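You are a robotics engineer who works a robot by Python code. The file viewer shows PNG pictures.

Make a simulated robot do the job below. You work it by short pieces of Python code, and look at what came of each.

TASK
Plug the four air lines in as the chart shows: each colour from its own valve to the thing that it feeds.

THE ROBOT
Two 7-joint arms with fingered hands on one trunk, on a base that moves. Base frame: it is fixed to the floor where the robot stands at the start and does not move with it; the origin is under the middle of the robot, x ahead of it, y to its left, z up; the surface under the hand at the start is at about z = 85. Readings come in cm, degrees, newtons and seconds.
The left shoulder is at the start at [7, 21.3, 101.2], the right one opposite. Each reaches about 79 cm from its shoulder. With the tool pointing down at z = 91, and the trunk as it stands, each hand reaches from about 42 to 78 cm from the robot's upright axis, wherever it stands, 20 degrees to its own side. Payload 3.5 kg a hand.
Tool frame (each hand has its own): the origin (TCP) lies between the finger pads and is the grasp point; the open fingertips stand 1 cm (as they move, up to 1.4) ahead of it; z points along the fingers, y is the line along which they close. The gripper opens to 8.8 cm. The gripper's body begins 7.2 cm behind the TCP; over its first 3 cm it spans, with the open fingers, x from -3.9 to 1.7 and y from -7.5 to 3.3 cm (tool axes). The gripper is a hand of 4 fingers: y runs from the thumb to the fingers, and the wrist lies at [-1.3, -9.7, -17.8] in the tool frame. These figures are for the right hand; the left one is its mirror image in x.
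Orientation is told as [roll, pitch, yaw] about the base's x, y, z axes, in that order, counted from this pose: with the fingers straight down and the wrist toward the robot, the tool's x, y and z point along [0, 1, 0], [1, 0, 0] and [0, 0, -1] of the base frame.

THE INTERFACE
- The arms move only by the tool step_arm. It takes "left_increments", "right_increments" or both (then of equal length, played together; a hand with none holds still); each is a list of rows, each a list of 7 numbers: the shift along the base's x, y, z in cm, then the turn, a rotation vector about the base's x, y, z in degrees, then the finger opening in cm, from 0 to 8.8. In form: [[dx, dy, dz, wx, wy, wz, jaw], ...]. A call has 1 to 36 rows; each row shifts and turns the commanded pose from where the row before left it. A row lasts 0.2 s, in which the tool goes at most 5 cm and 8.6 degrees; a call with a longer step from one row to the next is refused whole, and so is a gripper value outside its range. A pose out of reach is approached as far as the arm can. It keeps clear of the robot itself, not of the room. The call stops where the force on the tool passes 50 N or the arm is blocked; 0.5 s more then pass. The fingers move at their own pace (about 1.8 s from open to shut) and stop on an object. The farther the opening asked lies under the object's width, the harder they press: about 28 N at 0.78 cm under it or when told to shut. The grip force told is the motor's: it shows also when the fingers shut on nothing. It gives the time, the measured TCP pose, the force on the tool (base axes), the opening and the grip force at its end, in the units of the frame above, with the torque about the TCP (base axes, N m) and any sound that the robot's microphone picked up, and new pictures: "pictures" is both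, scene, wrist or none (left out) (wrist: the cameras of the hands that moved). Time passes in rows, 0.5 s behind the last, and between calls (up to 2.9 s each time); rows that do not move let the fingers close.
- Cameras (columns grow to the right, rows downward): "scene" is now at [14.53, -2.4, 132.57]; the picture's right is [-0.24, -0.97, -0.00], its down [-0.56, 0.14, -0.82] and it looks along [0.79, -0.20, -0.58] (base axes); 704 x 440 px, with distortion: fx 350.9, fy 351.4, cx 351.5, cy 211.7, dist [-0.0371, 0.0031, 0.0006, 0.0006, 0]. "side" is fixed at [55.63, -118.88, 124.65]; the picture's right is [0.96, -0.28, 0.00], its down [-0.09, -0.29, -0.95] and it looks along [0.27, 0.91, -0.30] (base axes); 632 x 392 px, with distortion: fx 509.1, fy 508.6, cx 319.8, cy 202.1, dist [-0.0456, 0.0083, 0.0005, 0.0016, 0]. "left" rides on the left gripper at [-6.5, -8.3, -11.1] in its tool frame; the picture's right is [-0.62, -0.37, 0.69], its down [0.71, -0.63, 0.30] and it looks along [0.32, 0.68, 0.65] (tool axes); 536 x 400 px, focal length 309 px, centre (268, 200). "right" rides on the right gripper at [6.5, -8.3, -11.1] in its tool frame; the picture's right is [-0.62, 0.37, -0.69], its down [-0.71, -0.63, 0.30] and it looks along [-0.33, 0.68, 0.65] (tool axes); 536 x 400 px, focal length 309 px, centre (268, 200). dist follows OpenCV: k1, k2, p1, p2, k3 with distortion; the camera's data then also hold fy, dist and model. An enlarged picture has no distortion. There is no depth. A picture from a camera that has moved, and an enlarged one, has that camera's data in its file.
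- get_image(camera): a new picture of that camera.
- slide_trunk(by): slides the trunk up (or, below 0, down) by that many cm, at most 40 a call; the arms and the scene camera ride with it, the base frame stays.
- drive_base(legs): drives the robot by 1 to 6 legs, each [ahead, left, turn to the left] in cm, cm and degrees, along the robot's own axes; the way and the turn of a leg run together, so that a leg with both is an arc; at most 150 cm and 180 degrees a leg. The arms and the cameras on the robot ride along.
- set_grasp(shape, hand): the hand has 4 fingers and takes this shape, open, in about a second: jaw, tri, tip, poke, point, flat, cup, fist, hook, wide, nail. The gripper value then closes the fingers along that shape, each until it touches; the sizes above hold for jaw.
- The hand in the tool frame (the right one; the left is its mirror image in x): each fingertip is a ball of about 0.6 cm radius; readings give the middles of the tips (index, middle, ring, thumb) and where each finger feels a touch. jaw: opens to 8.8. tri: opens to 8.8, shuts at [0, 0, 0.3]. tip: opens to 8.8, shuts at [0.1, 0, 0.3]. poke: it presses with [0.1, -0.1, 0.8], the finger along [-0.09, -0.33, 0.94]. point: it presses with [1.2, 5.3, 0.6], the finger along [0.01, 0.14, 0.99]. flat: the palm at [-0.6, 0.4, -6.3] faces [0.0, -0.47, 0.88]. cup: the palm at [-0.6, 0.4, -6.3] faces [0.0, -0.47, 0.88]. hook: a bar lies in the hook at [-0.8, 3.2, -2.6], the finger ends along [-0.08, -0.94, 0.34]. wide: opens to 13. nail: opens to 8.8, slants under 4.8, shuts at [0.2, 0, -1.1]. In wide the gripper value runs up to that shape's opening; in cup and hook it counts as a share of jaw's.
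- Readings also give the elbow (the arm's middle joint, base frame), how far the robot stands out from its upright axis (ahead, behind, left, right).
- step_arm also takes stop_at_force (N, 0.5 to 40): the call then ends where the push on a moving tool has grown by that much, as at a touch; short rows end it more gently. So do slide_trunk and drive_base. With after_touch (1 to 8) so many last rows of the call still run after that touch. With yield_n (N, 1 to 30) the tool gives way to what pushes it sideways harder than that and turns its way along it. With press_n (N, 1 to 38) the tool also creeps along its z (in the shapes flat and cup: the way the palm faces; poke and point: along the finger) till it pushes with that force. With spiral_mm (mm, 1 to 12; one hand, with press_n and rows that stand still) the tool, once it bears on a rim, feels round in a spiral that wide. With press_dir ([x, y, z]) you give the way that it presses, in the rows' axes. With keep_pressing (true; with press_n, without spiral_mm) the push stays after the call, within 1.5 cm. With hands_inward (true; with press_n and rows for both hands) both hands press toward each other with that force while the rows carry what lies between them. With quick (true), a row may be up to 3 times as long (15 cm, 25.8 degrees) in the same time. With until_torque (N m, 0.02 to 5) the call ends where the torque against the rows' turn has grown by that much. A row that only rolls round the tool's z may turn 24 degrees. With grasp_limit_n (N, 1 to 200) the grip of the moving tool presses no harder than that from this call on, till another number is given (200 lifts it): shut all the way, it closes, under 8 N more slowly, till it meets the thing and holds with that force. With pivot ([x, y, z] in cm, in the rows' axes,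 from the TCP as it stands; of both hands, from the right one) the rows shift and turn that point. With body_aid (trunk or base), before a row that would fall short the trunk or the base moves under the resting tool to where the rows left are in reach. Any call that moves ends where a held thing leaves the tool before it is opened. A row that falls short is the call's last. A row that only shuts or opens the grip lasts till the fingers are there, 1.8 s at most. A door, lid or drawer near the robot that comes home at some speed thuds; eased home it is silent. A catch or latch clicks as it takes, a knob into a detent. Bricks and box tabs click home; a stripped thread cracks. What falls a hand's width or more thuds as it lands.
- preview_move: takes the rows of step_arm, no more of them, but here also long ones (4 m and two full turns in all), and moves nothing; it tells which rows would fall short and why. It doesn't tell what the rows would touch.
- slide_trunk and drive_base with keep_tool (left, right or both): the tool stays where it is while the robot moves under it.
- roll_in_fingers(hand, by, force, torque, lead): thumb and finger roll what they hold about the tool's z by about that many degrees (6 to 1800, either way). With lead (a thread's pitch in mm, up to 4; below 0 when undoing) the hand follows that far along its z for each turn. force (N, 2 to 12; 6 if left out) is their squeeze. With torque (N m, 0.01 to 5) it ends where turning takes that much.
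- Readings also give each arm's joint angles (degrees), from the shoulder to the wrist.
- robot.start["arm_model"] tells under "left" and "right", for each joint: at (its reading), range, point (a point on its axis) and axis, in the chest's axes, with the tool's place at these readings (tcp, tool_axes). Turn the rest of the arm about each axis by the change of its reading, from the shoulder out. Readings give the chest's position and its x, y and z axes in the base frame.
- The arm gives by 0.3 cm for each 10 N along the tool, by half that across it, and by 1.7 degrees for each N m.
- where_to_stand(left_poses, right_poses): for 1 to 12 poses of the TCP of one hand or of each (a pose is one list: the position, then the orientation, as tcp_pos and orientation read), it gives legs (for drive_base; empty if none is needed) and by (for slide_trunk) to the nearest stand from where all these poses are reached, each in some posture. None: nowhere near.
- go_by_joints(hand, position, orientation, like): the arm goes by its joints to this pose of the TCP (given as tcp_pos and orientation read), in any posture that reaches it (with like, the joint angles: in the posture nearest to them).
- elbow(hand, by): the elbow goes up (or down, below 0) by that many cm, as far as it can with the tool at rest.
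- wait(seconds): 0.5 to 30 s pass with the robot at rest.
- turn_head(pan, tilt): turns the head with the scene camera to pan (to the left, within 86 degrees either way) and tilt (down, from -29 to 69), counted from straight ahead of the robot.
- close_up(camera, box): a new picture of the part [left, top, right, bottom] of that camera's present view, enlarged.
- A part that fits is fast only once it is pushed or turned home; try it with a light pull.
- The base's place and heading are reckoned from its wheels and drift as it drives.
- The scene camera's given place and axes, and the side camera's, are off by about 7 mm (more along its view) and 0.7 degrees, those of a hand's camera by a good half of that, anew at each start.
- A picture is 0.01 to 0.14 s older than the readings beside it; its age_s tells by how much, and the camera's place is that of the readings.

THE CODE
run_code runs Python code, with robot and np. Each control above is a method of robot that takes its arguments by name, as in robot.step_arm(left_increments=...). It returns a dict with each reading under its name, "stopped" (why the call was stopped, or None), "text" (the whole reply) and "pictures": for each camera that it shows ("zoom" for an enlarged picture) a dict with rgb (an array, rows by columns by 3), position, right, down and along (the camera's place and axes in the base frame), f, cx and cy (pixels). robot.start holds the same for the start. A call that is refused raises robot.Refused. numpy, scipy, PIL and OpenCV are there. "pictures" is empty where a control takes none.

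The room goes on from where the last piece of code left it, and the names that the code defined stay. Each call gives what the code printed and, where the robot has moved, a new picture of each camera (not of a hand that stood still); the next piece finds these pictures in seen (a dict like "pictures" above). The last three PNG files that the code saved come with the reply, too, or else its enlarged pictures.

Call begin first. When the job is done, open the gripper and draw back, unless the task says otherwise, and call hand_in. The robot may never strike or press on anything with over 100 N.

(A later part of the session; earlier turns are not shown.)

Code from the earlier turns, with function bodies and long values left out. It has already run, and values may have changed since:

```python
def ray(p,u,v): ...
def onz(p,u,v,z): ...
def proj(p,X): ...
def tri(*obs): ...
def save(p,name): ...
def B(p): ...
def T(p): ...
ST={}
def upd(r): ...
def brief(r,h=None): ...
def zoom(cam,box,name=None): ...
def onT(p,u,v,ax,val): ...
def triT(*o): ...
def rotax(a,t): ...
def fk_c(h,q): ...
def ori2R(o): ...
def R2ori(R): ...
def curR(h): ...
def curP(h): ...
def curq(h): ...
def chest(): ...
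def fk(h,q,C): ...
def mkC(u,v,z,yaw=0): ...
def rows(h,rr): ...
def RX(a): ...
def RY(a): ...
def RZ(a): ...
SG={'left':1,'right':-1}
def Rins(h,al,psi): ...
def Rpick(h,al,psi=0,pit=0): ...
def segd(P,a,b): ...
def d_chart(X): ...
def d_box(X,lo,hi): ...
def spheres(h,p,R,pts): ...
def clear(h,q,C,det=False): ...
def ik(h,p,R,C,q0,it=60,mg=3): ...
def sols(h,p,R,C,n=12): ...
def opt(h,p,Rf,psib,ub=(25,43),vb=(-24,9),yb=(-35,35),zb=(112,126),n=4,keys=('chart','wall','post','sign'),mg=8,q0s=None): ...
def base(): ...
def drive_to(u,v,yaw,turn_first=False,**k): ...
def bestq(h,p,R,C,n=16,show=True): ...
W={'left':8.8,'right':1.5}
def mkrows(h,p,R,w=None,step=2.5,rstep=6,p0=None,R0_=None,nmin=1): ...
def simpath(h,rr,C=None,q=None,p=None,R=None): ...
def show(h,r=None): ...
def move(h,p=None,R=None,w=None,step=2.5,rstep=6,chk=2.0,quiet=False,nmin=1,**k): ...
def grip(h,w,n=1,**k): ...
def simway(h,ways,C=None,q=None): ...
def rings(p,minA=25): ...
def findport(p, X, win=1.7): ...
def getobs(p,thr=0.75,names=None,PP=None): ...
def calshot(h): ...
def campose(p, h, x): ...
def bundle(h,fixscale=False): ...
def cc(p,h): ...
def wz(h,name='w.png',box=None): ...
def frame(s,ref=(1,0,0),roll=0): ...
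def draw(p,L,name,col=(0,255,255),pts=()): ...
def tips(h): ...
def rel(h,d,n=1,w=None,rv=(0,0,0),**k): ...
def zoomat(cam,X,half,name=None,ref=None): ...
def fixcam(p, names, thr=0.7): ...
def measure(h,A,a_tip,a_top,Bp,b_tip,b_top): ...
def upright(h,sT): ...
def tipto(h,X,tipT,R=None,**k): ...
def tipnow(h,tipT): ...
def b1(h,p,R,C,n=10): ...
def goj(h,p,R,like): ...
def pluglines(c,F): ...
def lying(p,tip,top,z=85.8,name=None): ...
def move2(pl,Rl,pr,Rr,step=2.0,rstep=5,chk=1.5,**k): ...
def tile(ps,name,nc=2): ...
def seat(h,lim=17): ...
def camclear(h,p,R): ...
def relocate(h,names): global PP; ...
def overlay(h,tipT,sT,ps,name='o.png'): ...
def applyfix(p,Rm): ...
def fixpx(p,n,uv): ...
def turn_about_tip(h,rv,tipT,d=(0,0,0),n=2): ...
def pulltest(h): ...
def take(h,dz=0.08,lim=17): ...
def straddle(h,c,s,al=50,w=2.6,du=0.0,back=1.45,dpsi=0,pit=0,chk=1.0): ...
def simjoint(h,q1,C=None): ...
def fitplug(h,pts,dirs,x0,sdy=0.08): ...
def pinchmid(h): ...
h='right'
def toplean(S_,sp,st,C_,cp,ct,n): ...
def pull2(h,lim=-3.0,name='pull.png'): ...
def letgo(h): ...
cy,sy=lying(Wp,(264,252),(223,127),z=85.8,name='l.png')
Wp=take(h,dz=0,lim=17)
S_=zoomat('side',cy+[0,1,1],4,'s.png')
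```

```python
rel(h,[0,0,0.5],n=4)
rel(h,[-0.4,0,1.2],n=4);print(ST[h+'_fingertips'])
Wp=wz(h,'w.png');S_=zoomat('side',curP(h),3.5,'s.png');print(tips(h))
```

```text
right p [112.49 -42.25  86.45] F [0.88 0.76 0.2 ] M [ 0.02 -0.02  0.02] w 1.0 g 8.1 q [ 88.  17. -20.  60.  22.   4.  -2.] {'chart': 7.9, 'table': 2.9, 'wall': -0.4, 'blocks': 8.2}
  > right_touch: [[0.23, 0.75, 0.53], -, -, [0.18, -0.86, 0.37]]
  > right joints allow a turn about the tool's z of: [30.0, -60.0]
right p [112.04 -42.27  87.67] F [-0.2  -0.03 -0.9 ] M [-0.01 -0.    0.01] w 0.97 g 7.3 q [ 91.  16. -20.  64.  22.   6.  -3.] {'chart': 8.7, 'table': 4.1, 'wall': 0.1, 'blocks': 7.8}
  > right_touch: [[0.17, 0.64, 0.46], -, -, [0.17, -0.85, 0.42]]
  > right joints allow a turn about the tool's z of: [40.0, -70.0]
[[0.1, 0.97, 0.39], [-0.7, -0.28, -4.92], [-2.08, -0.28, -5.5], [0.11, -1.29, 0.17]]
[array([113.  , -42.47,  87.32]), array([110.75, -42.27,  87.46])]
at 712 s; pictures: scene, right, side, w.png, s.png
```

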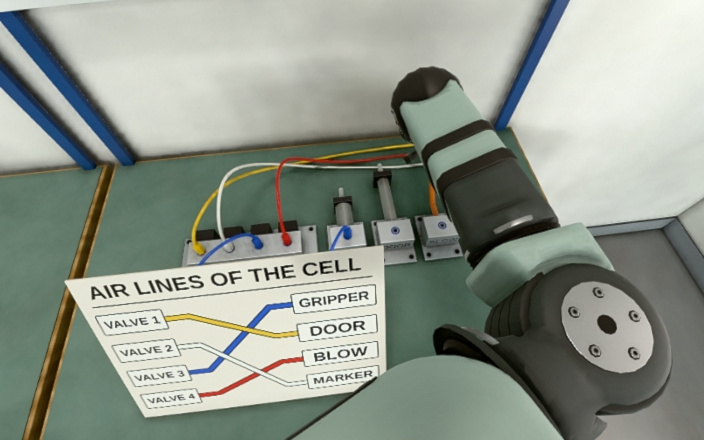

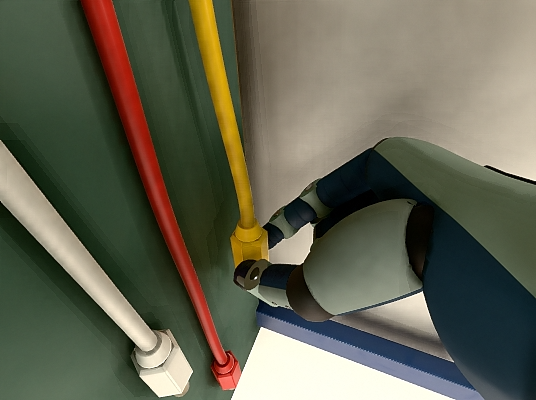

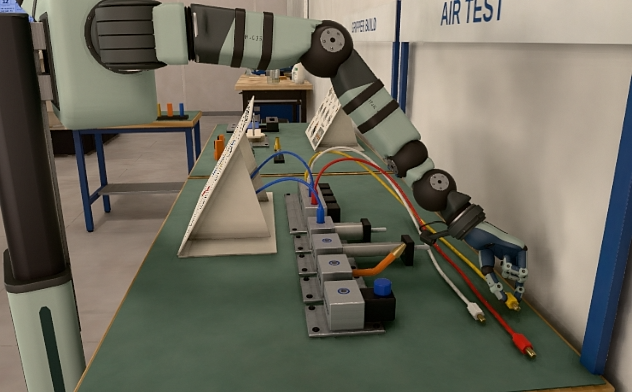

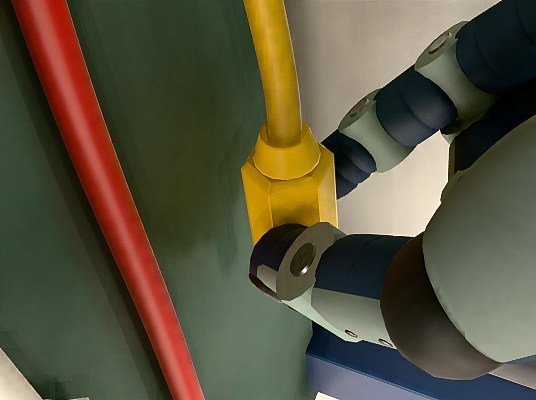

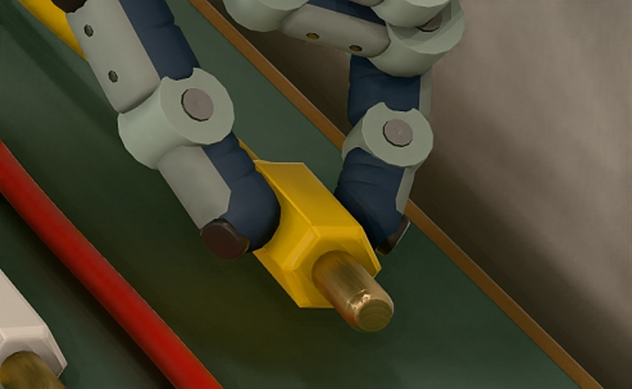

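```python
r=grip(h,0,4,grasp_limit_n=15);show(h,r);print(ST[h+'_fingertips'])
Wp=wz(h,'w.png');S_=zoomat('side',curP(h),3.5,'s.png');print(tips(h))
```

```text
right p [112.05 -42.26  87.67] F [-0.1   0.59 -0.4 ] M [0.01 0.02 0.01] w 0.04 g 1.8 q [ 91.  16. -20.  64.  22.   6.  -3.] {'chart': 8.7, 'table': 4.1, 'wall': 0.1, 'blocks': 7.9}
  STOPPED stopped in row 4 (right hand): the held thing left the tool; the commanded pose is now the measured one
  > left_mean force: [0.01, 0.02, -0.1]
  > right_mean force: [0.07, -0.02, -0.04]
  > right joints allow a turn about the tool's z of: [40.0, -70.0]
  > stopped in row 4 (right hand): the held thing left the tool; the commanded pose is now the measured one
[[0.17, 0.61, 0.28], [-0.84, -0.25, -4.03], [-2.04, -0.55, -4.66], [0.04, -0.68, 0.32]]
[array([112.67, -42.33,  87.35]), array([111.37, -42.43,  87.4 ])]
at 713 s; pictures: scene, right, side, w.png, s.png
```

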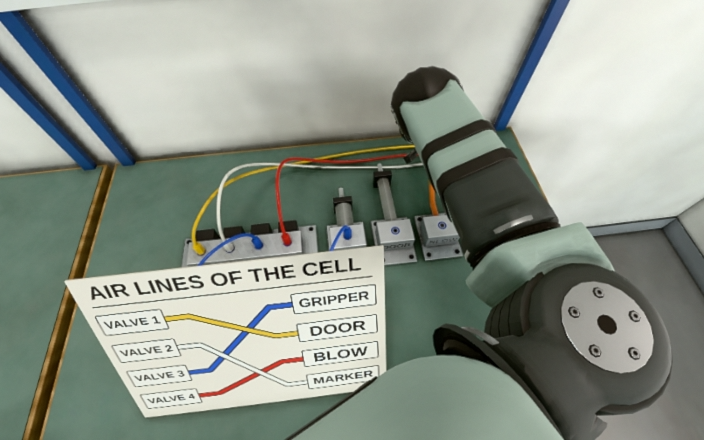

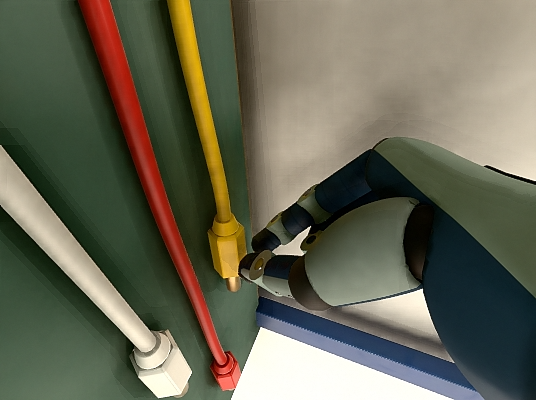

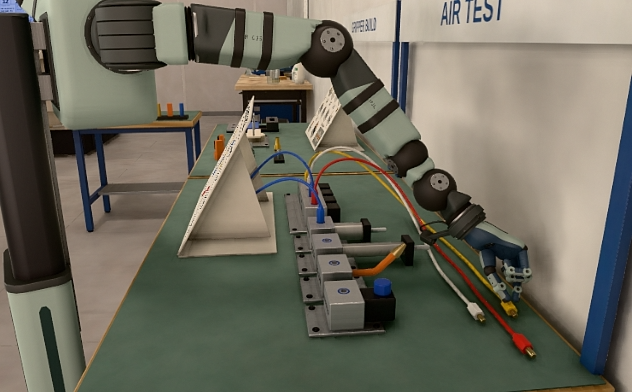

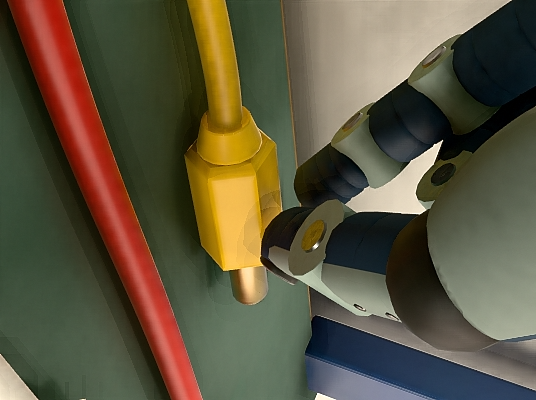

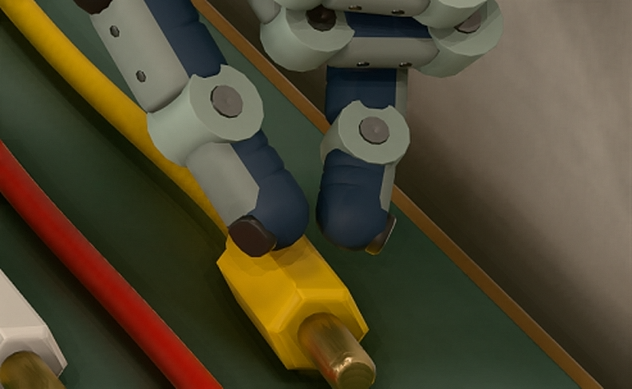

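```python
cy,sy=lying(Wp,(250,292),(225,117),z=85.8)
r=grip(h,2.6,3,grasp_limit_n=17)
straddle(h,cy,sy,al=49,w=2.6,du=0.08,back=1.65)
Wp=wz(h,'w.png');S_=zoomat('side',cy+[0,1,1],3.5,'s.png');print(ST[h+'_fingertips'])
```

```text
tip [112.04 -46.15  85.8 ] top [112.31 -40.52  85.8 ] len 5.64 dir -92.7 hexfront [112.13 -44.24  85.8 ]
right p [112.39 -42.52  86.04] F [0.69 0.12 1.6 ] M [ 0.01 -0.04 -0.02] w 2.71 g 0.1 q [ 87.  17. -19.  58.  23.   3.  -2.] {'chart': 7.6, 'table': 2.4, 'wall': -0.3, 'blocks': 8.3}
  STOPPED stopped in row 9 (right hand): the force on the tool changed by as much as was asked; the commanded pose now lies on the row's line, as far along as the tool got
  > right_touch: [[0.35, 2.09, 0.97], -, -, [0.32, -2.31, 1.01]]
  > right joints allow a turn about the tool's z of: [30.0, -60.0]
  > stopped in row 9 (right hand): the force on the tool changed by as much as was asked; the commanded pose now lies on the row's line, as far along as the tool got
goal [112.29 -42.59  85.8 ] tips [array([114.23, -42.78,  85.79]), array([110.47, -42.49,  85.9 ])]
[[0.03, 1.85, 0.3], [-0.78, -0.31, -3.89], [-2.1, -0.5, -4.7], [0.05, -1.92, 0.15]]
at 719 s; pictures: scene, right, side, w.png, s.png
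```

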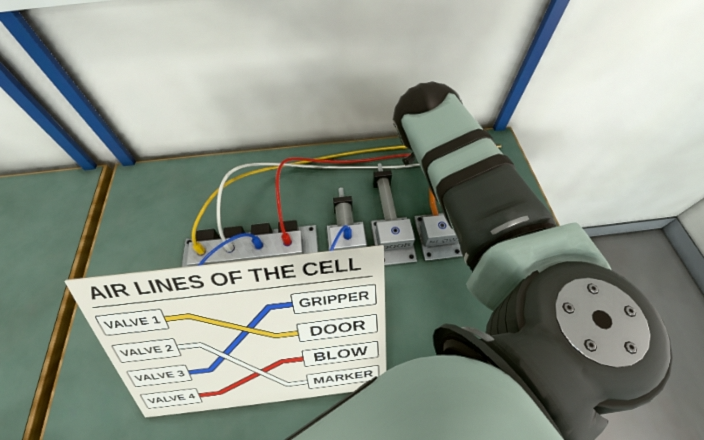

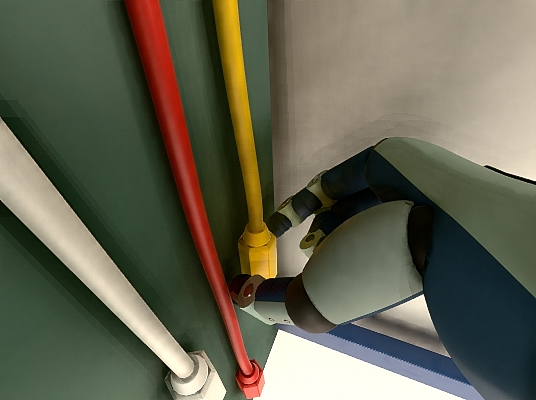

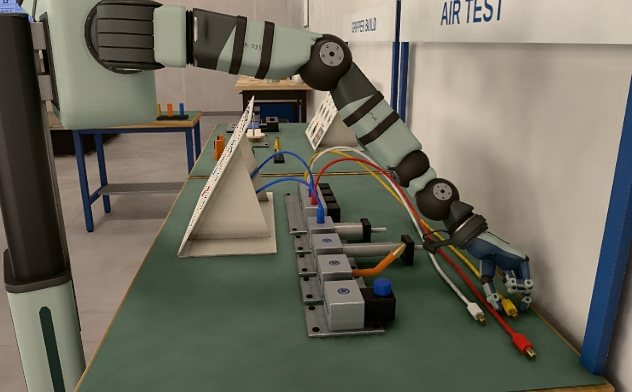

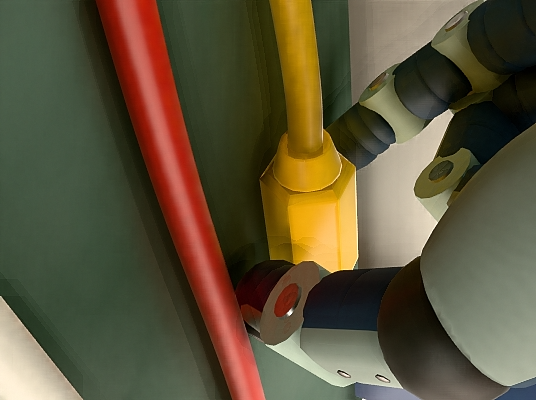

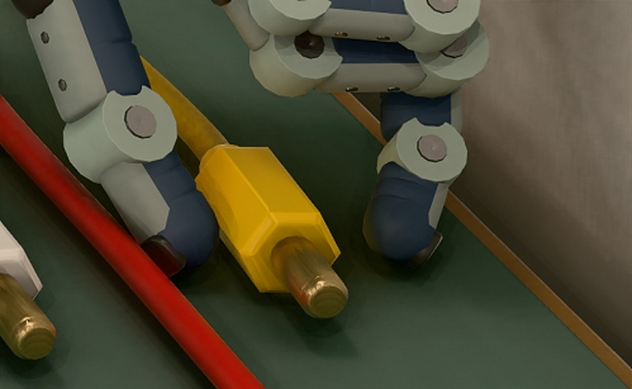

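```python
Wp=take(h,dz=0,lim=17);S_=zoomat('side',cy+[0,1,1],3.5,'s.png');print(tips(h))
```

```text
right p [112.41 -42.66  86.06] F [ 0.96 -0.24  1.8 ] M [-0.   -0.05  0.  ] w 0.78 g 16.7 q [ 87.  17. -19.  58.  23.   3.  -2.] {'chart': 7.6, 'table': 2.5, 'wall': -0.3, 'blocks': 8.4}
  > left_mean force: [-0.01, -0.07, -0.12]
  > right_mean force: [0.65, -0.07, 2.34]
  > right_touch: [[0.0, 1.09, 0.58], -, -, [-0.13, -0.8, 0.21]]
  > right joints allow a turn about the tool's z of: [30.0, -60.0]
[[0.04, 1.15, 0.36], [-0.81, -0.32, -3.98], [-2.1, -0.5, -4.7], [-0.01, -1.3, 0.3]]
[array([113.55, -42.92,  85.76]), array([111.1 , -42.8 ,  85.84])]
at 720 s; pictures: scene, right, side, w0.png, s.png
```

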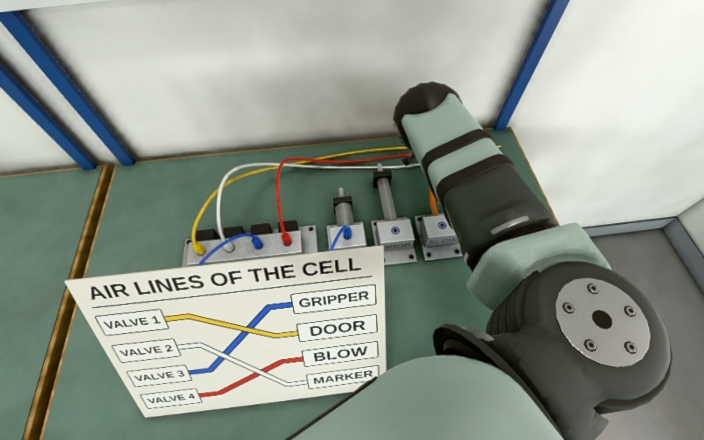

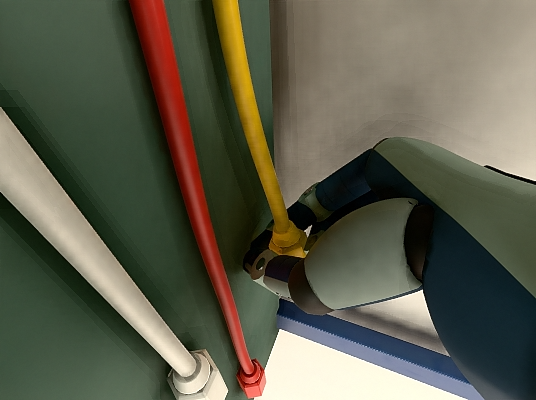

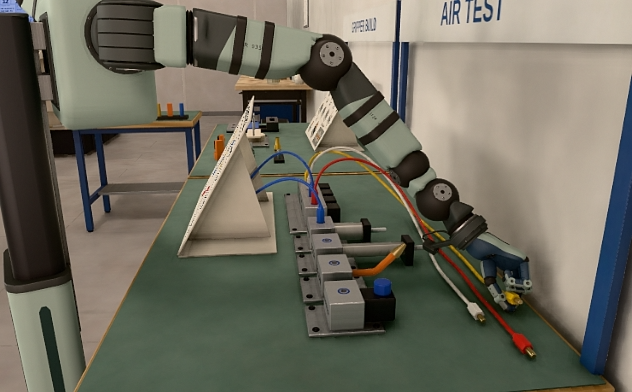

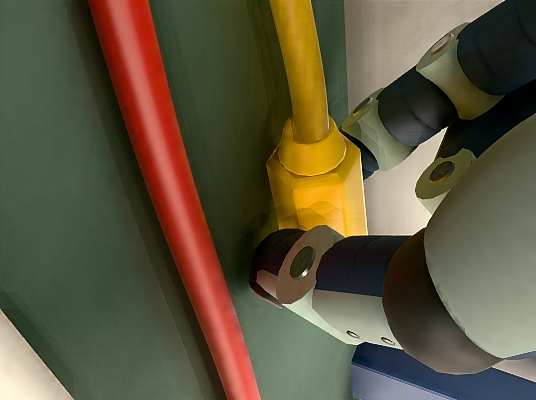

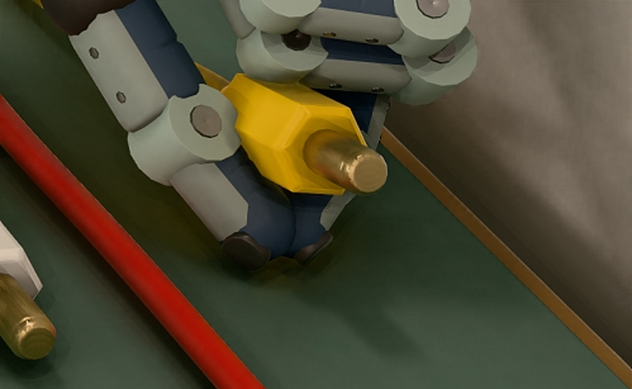

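```python
rel(h,[0,0,0.15],n=1)
for w in (0.8,1.4,2.0,2.6): r=grip(h,w,2,grasp_limit_n=17)
show(h,r)
rel(h,[-0.3,0,2.5],n=4,stop_at_force=4)
Wp=wz(h,'w.png',[141,170,301,330]);S_=zoomat('side',cy+[0,1,1],3.5,'s.png')
```

```text
right p [112.12 -42.59  86.05] F [ 0.28 -0.46  0.4 ] M [-0.01 -0.02  0.  ] w 0.53 g 7.3 q [ 87.  17. -19.  59.  23.   3.  -2.] {'chart': 7.7, 'table': 2.5, 'wall': -0.2, 'blocks': 8.3}
  > right_touch: [[0.32, 0.77, -1.74], -, -, [-0.01, -0.78, -1.88]]
  > right joints allow a turn about the tool's z of: [30.0, -60.0]
right p [112.16 -42.55  86.06] F [ 0.04  0.92 -0.7 ] M [-0.01 -0.01 -0.02] w 2.51 g 0.2 q [ 87.  17. -19.  59.  23.   3.  -2.] {'chart': 7.7, 'table': 2.5, 'wall': -0.2, 'blocks': 8.3}
  > left_mean force: [0.21, -0.02, 0.23]
  > right_mean force: [-0.23, -0.2, -0.06]
  > right joints allow a turn about the tool's z of: [30.0, -60.0]
right p [112.05 -42.56  88.46] F [0.16 0.84 0.3 ] M [ 0.01 -0.02 -0.02] w 2.51 g 0.0 q [ 92.  17. -21.  64.  22.   4.  -3.] {'chart': 9.2, 'table': 5.0, 'wall': -0.0, 'blocks': 8.5}
  > right joints allow a turn about the tool's z of: [40.0, -70.0]
at 726 s; pictures: scene, right, side, w.png, s.png
```

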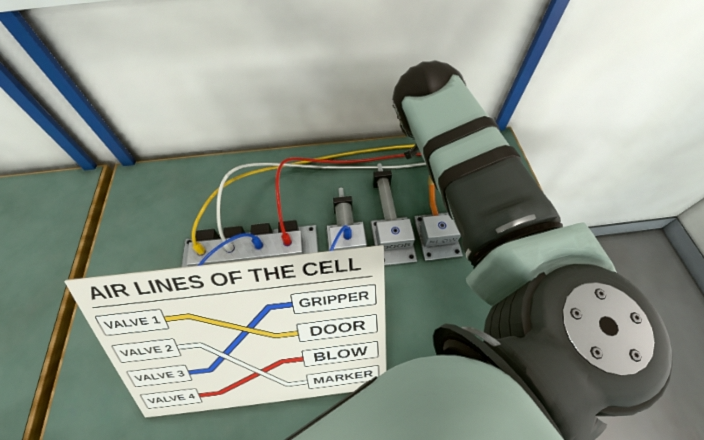

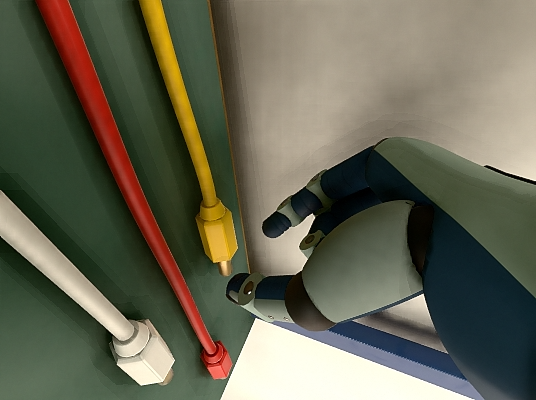

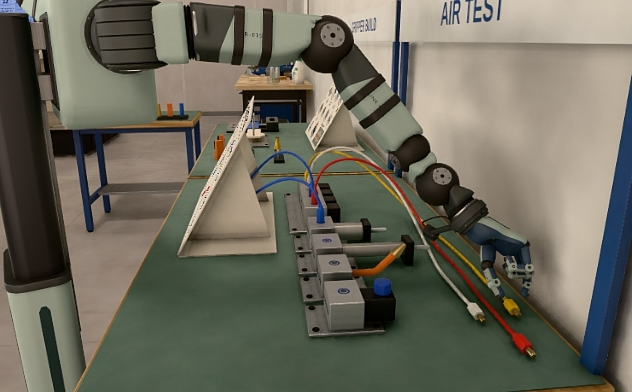

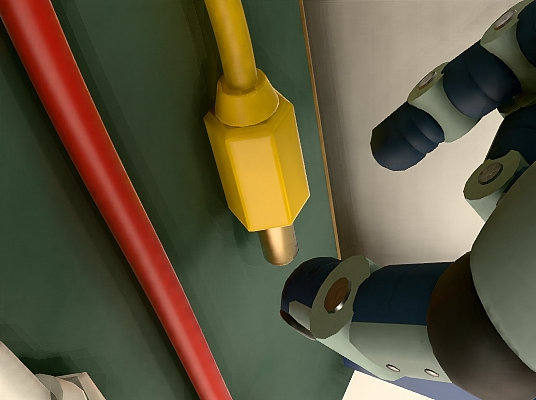

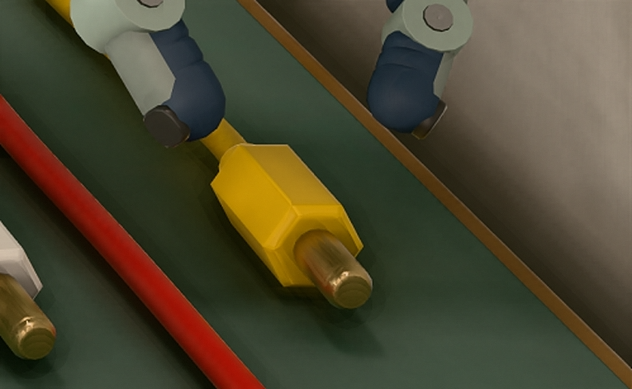

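```python
cy,sy=lying(Wp,(281,252),(241,82),z=85.9)
print('side',onT(S_,351,292,2,85.8),onT(S_,234,152,2,85.8))
straddle(h,cy,np.array([0,-1.,0]),al=52,w=2.3,du=0.0,back=1.6,pit=-9)
Wp=wz(h,'w.png');S_=zoomat('side',cy+[0,1,1],3.5,'s.png');print(ST[h+'_fingertips'])
```

```text
tip [112.22 -45.74  85.9 ] top [112.28 -40.2   85.9 ] len 5.54 dir -90.6 hexfront [112.24 -43.87  85.9 ]
side [112.1  -44.81  85.8 ] [112.37 -40.03  85.8 ]
right p [112.01 -42.28  86.16] F [ 0.63 -0.7   3.3 ] M [-0.02  0.03  0.01] w 2.47 g 0.0 q [ 89.  18. -18.  66.  24.  18.   4.] {'chart': 8.2, 'table': 2.5, 'wall': 0.5, 'blocks': 6.9}
  STOPPED stopped in row 8 (right hand): the force on the tool changed by as much as was asked; the commanded pose now lies on the row's line, as far along as the tool got
  > right_touch: [-, -, -, [0.19, -2.13, 0.91]]
  > right joints allow a turn about the tool's z of: [40.0, -80.0]
  > stopped in row 8 (right hand): the force on the tool changed by as much as was asked; the commanded pose now lies on the row's line, as far along as the tool got
goal [112.24 -42.27  85.9 ] tips [array([113.74, -42.39,  86.12]), array([110.22, -42.52,  85.83])]
[[0.11, 1.7, 0.31], [-0.71, -0.27, -3.86], [-2.07, -0.64, -4.74], [-0.16, -1.82, 0.19]]
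at 731 s; pictures: scene, right, side, w.png, s.png
```

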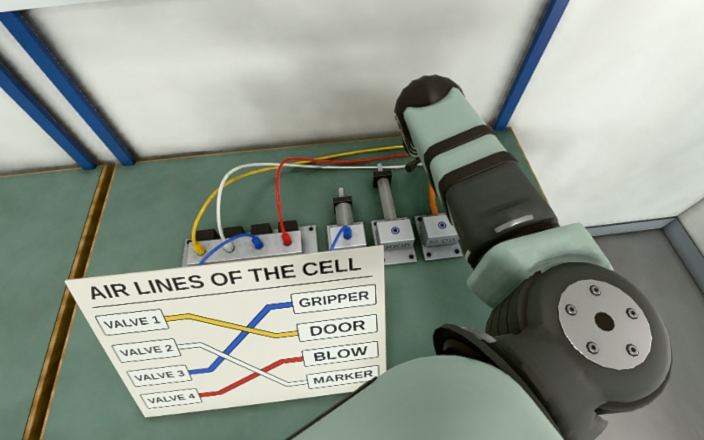

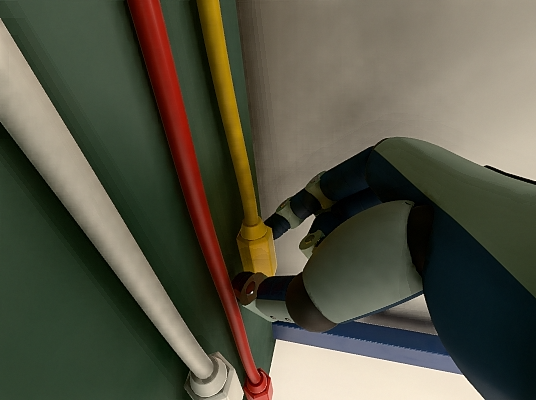

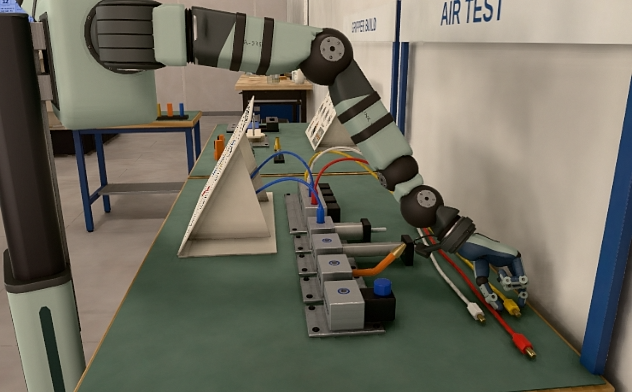

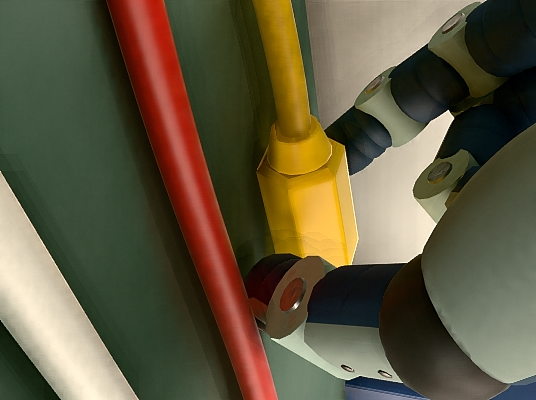

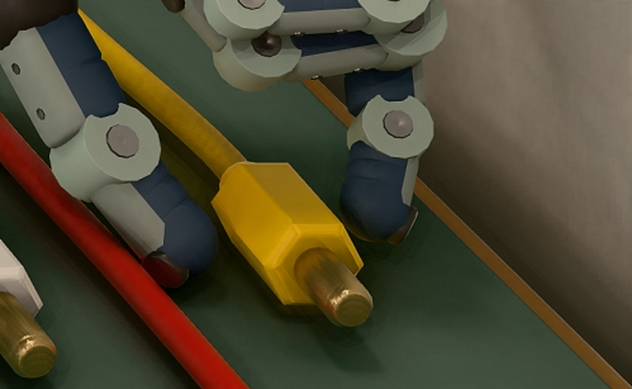

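```python
W[h]=0
r=robot.step_arm(**rows(h,[[*B([0.15,0,-0.03]),0,0,0,0]]+[[0,0,0,0,0,0,0]]*4),grasp_limit_n=17);upd(r);show(h,r);print(ST[h+'_fingertips'],tips(h))
S0=zoomat('side',cy+[0,1,1],3.5,'s0.png')
rel(h,[0,0,1.0],n=6);print(ST[h+'_fingertips'])
Wp=wz(h,'w.png');S_=zoomat('side',cy+[0,1,1],3.5,'s.png')
```

```text
right p [112.38 -42.32  86.13] F [-0.12 -1.64  0.7 ] M [-0.02  0.04  0.  ] w 1.42 g 7.7 q [ 88.  18. -18.  66.  24.  18.   4.] {'chart': 8.2, 'table': 2.5, 'wall': 0.3, 'blocks': 7.1}
  > left_mean force: [0.04, -0.12, 0.01]
  > right_mean force: [0.09, -0.22, 0.54]
  > right_touch: [[0.11, 0.68, 0.42], -, -, [0.0, -0.87, 0.26]]
  > right joints allow a turn about the tool's z of: [40.0, -80.0]
[[0.06, 1.06, 0.3], [-0.7, -0.35, -4.4], [-2.13, -0.69, -4.93], [0.0, -1.31, 0.2]] [array([113.47, -42.46,  86.03]), array([111.11, -42.44,  85.77])]
right p [112.45 -42.12  87.02] F [-0.3  -0.05 -0.1 ] M [-0.02  0.02 -0.02] w 1.29 g 7.6 q [ 90.  18. -18.  68.  24.  18.   4.] {'chart': 8.7, 'table': 3.4, 'wall': 0.2, 'blocks': 7.2}
  > right_touch: [[0.05, 0.66, 0.35], -, -, [-0.07, -0.87, 0.44]]
  > right joints allow a turn about the tool's z of: [40.0, -80.0]
[[0.06, 0.99, 0.33], [-0.68, -0.2, -4.86], [-2.06, -0.33, -5.47], [0.05, -1.39, 0.26]]
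at 734 s; pictures: scene, right, side, s0.png, w.png, s.png
```

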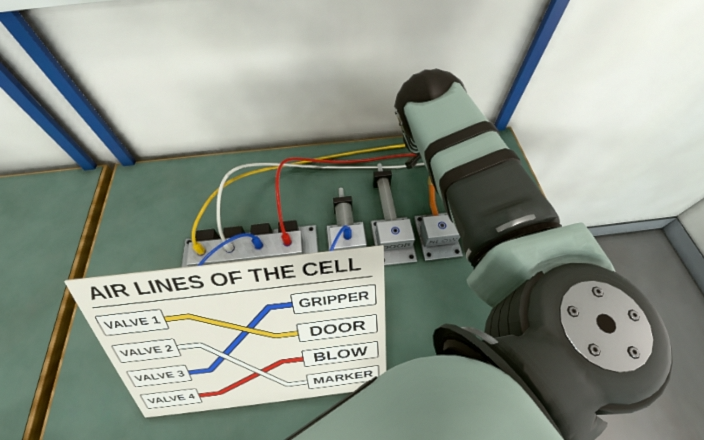

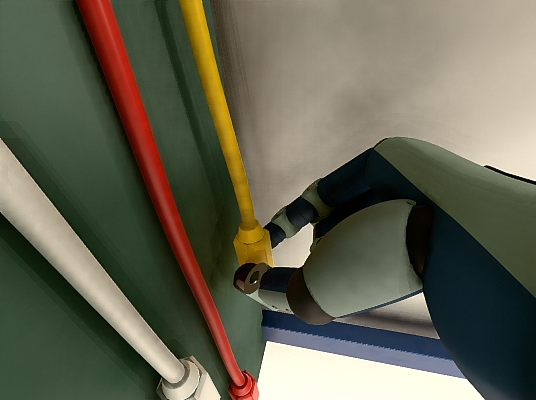

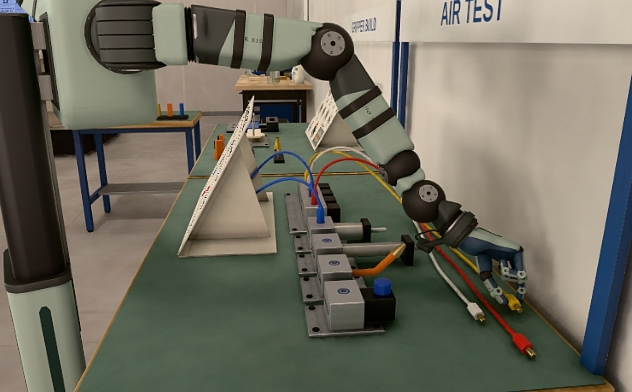

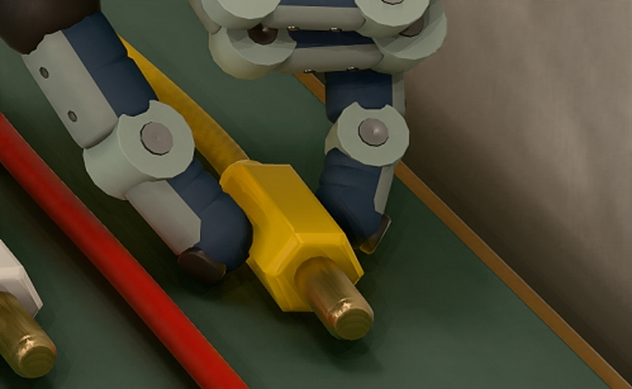

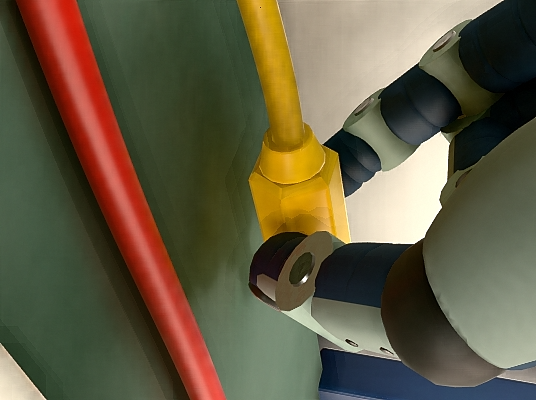

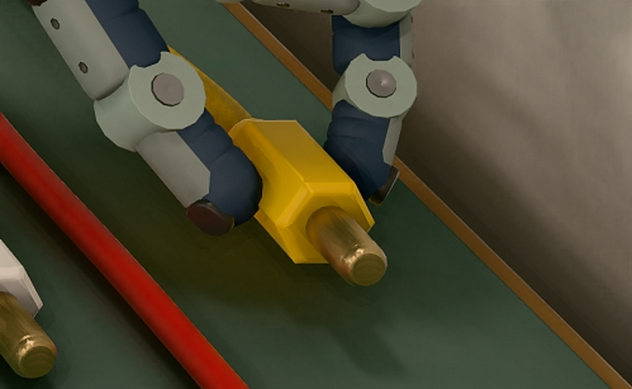

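```python
def normals(h,al,n=6):
    A=[];
    for i in range(n):
        r=robot.step_arm(**rows(h,[[0,0,0,0,0,0,W[h]]]));upd(r)
        tc=r.get(h+'_touch');ft=r[h+'_fingertips']
        if tc and tc[0] is not None and tc[3] is not None: A.append([tc[0],tc[3],ft[0],ft[3]])
    A=np.mean(A,0);nn=np.array([-SG[h]*np.cos(np.radians(al)),0,np.sin(np.radians(al))])
    print(A,'g',ST[h+'_grip_force'],'w',ST[h+'_width']);print('outward comps',(A[0]-A[2])@nn,(A[1]-A[3])@nn,'sep',A[0][1]-A[1][1])
normals(h,52)
```

```text
[[ 0.07  0.72  0.38]
 [ 0.02 -0.88  0.37]
 [ 0.06  0.99  0.33]
 [ 0.05 -1.39  0.26]] g 7.6 w 1.29
outward comps 0.050236059863367245 0.06997629475758677 sep 1.5966666666666667
at 736 s; pictures: scene, side
```

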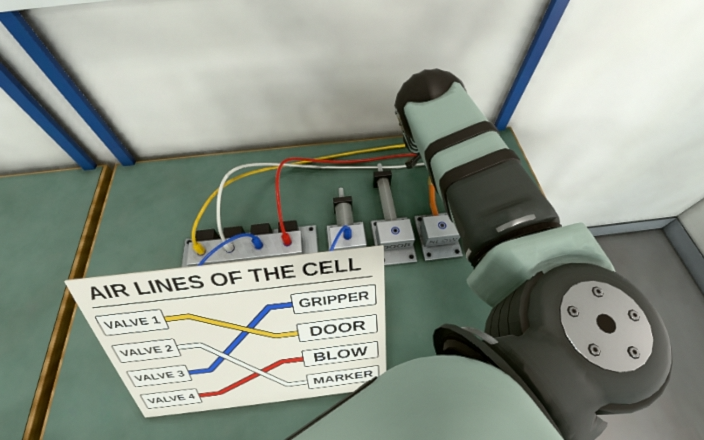

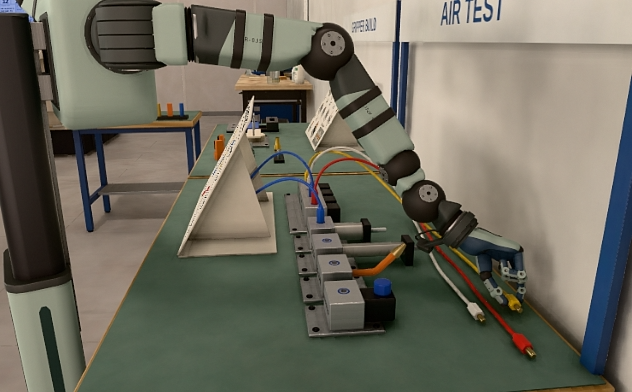

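```python
r=grip(h,0,3,grasp_limit_n=11);print(r['stopped']);normals(h,52,4)
if not r['stopped'] and ST[h+'_width']>0.7:
    r=grip(h,0,3,grasp_limit_n=15);print(r['stopped']);normals(h,52,4)
Wp=wz(h,'w.png');S_=zoomat('side',cy+[0,1,1],3.5,'s.png')
```

```text
None
[[ 0.2   0.7   0.4 ]
 [-0.01 -0.89  0.32]
 [ 0.12  1.07  0.33]
 [ 0.05 -1.39  0.26]] g 4.7 w 1.67
outward comps 0.10638369766253998 0.008801803008549675 sep 1.59
None
[[ 0.17  0.7   0.41]
 [-0.   -0.94  0.26]
 [ 0.12  1.07  0.33]
 [-0.03 -1.34  0.18]] g 6.5 w 1.45
outward comps 0.09468568044622597 0.08040242405569605 sep 1.635
at 740 s; pictures: scene, side, w.png, s.png
```

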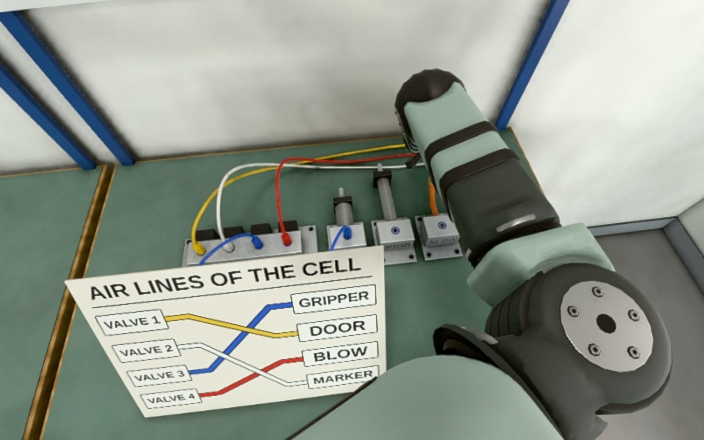

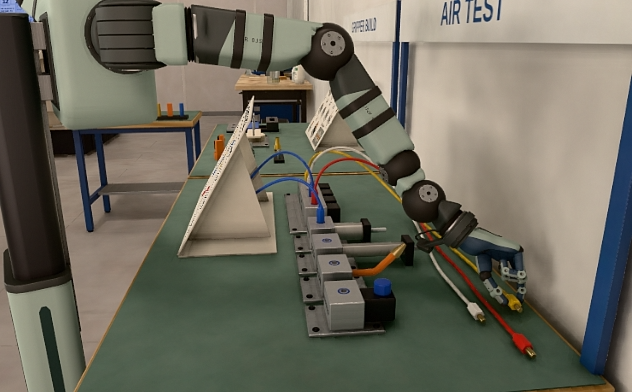

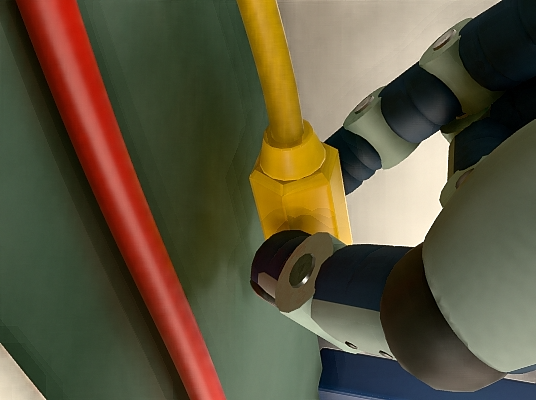

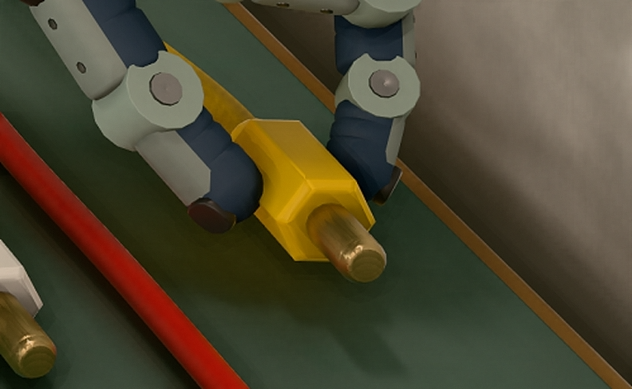

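```python
rel(h,[0,0,-0.5],n=3,stop_at_force=3)
r=grip(h,0,3,grasp_limit_n=28);print(r['stopped']);normals(h,52,4)
Wp=wz(h,'w.png');S_=zoomat('side',cy+[0,1,1],3.5,'s.png')
```

```text
right p [112.27 -42.26  86.64] F [-0.42 -1.09  0.9 ] M [ 0.02  0.   -0.05] w 1.45 g 6.3 q [ 89.  18. -18.  67.  24.  18.   4.] {'chart': 8.4, 'table': 2.9, 'wall': 0.2, 'blocks': 7.2}
  > right_touch: [[0.21, 0.69, 0.39], -, -, [0.07, -0.9, 0.36]]
  > right joints allow a turn about the tool's z of: [40.0, -80.0]
None
[[ 0.21  0.46  0.31]
 [-0.01 -0.46  0.34]
 [ 0.13  0.65  0.22]
 [-0.1  -0.74  0.12]] g 5.1 w 0.01
outward comps 0.12017388585065764 0.22877189857278812 sep 0.92
at 744 s; pictures: scene, right, side, w.png, s.png
```

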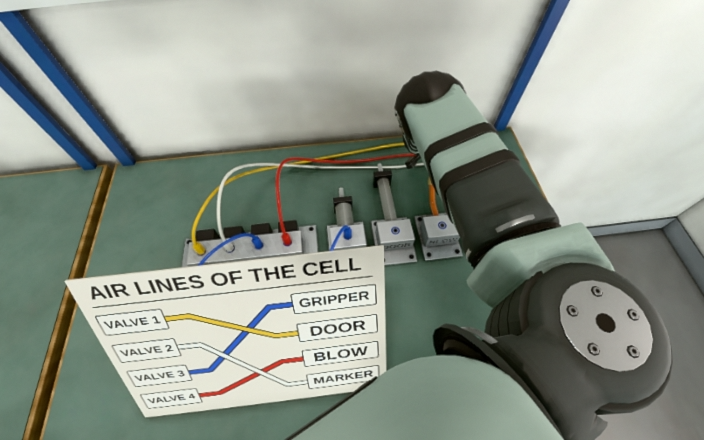

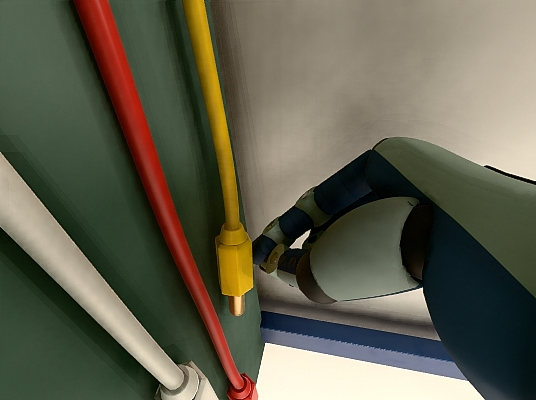

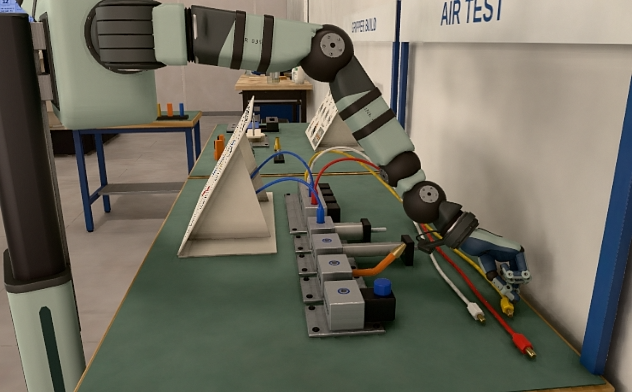

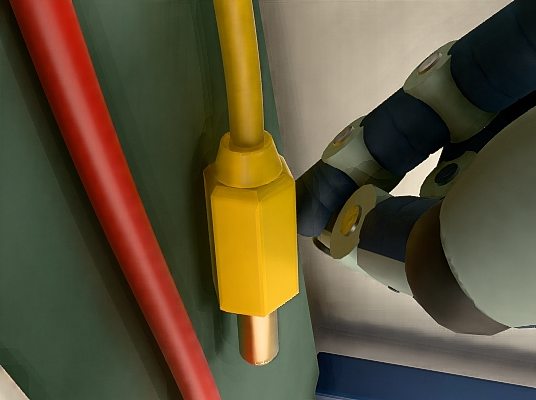

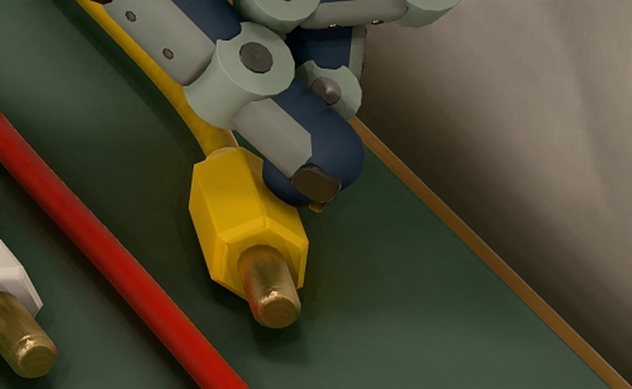

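```python
W[h]=0
rel(h,[0.2,0,2.0],n=4,stop_at_force=4)
r=grip(h,2.6,3,grasp_limit_n=17)
move(h,[111.3,-42.5,91],Rpick(h,52,0,0),stop_at_force=4,step=1.0,rstep=3)
Wp=wz(h,'w.png',[106,150,266,310]);S_=zoomat('side',[111.5,-43,86],3.0,'s.png')
```

```text
right p [112.71 -42.35  88.85] F [-0.94  0.14  0.5 ] M [-0.    0.01 -0.03] w 0.01 g 12.9 q [ 93.  17. -20.  70.  24.  18.   3.] {'chart': 9.6, 'table': 5.2, 'wall': -0.3, 'blocks': 7.9}
  > right joints allow a turn about the tool's z of: [40.0, -80.0]
right p [111.35 -42.43  91.24] F [-0.34 -0.36  0.3 ] M [0.02 0.04 0.  ] w 2.54 g 0.0 q [101.  17. -23.  75.  17.   9.  -5.] {'chart': 11.4, 'table': 7.7, 'wall': 0.9, 'blocks': 8.6}
  > right joints allow a turn about the tool's z of: [50.0, -80.0]
at 748 s; pictures: scene, right, side, w.png, s.png
```

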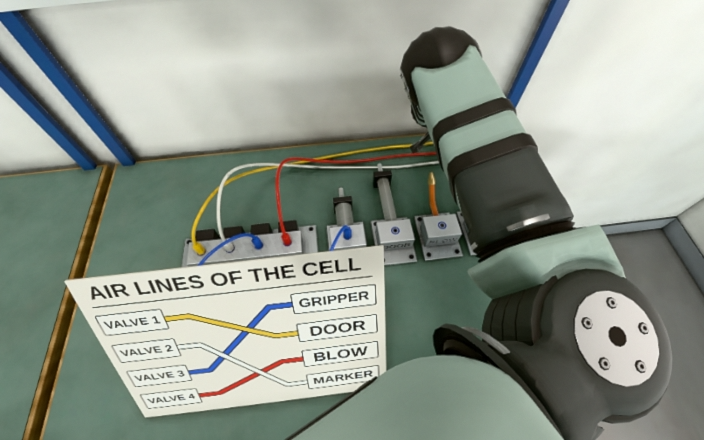

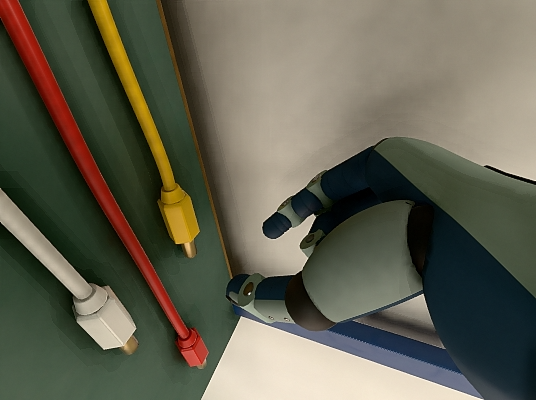

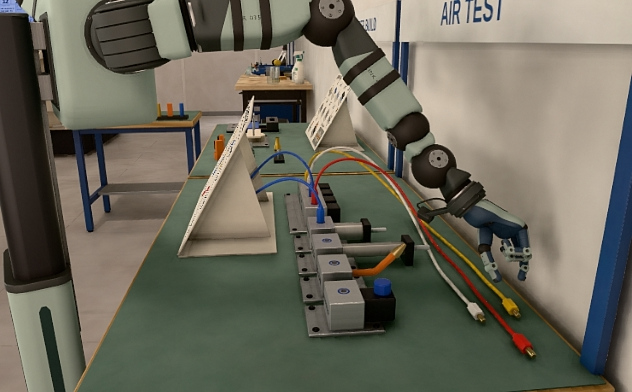

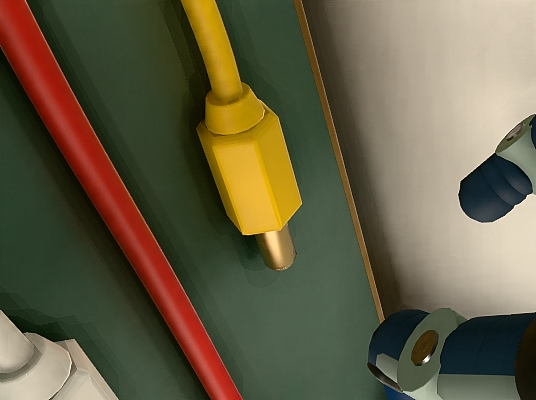

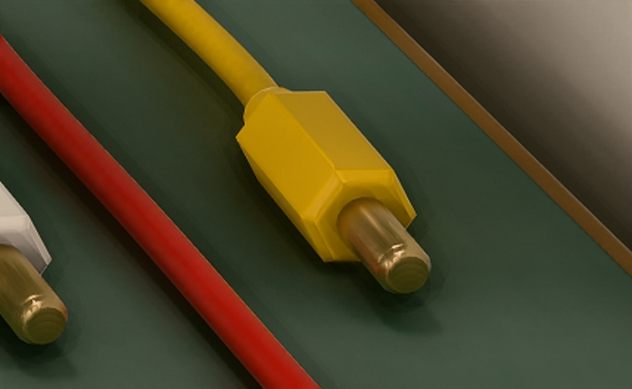

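```python
cy,sy=lying(Wp,(281,258),(228,92),z=85.85)
straddle(h,cy,np.array([0,-1.,0]),al=52,w=2.2,du=0.12,back=1.6,pit=-10)
W[h]=0
r=robot.step_arm(**rows(h,[[0,0,-0.08,0,0,0,0]]+[[0,0,0,0,0,0,0]]*4),grasp_limit_n=14);upd(r);show(h,r);print(tips(h))
normals(h,52,4)
Wp=wz(h,'w.png');S_=zoomat('side',[112.2,-43,86],2.6,'s.png')
```

```text
tip [112.09 -45.35  85.85] top [112.34 -40.3   85.85] len 5.06 dir -92.8 hexfront [112.17 -43.72  85.85]
right p [112.43 -42.05  86.27] F [ 0.45 -0.23  2.6 ] M [-0.02  0.03  0.01] w 2.02 g 0.1 q [ 88.  18. -18.  66.  25.  19.   4.] {'chart': 8.2, 'table': 2.5, 'wall': 0.2, 'blocks': 7.0}
  STOPPED stopped in row 7 (right hand): the force on the tool changed by as much as was asked; the commanded pose now lies on the row's line, as far along as the tool got
  > right_touch: [-, -, -, [0.16, -2.02, 1.05]]
  > right joints allow a turn about the tool's z of: [40.0, -80.0]
  > stopped in row 7 (right hand): the force on the tool changed by as much as was asked; the commanded pose now lies on the row's line, as far along as the tool got
goal [112.29 -42.12  85.85] tips [array([114.09, -42.29,  86.19]), array([110.74, -42.32,  85.77])]
right p [112.4  -42.11  86.3 ] F [-1.31 -0.63  4.2 ] M [-0.03 -0.01 -0.01] w 0.77 g 13.7 q [ 88.  18. -18.  66.  25.  19.   4.] {'chart': 8.1, 'table': 2.5, 'wall': 0.2, 'blocks': 7.0}
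  > left_mean force: [-0.42, 0.0, 0.06]
  > right_mean force: [-1.24, 0.2, 3.64]
  > right_touch: [[0.15, 0.68, 0.44], -, -, [-0.03, -0.88, 0.44]]
  > right joints allow a turn about the tool's z of: [40.0, -80.0]
[array([113.5 , -42.3 ,  86.12]), array([111.23, -42.31,  86.05])]
[[ 0.06  0.71  0.41]
 [ 0.05 -0.9   0.4 ]
 [ 0.08  1.05  0.41]
 [-0.13 -1.2   0.15]] g 14.2 w 0.77
outward comps -0.01625328327454674 0.30671347346768746 sep 1.6099999999999999
at 756 s; pictures: scene, right, side, w.png, s.png
```

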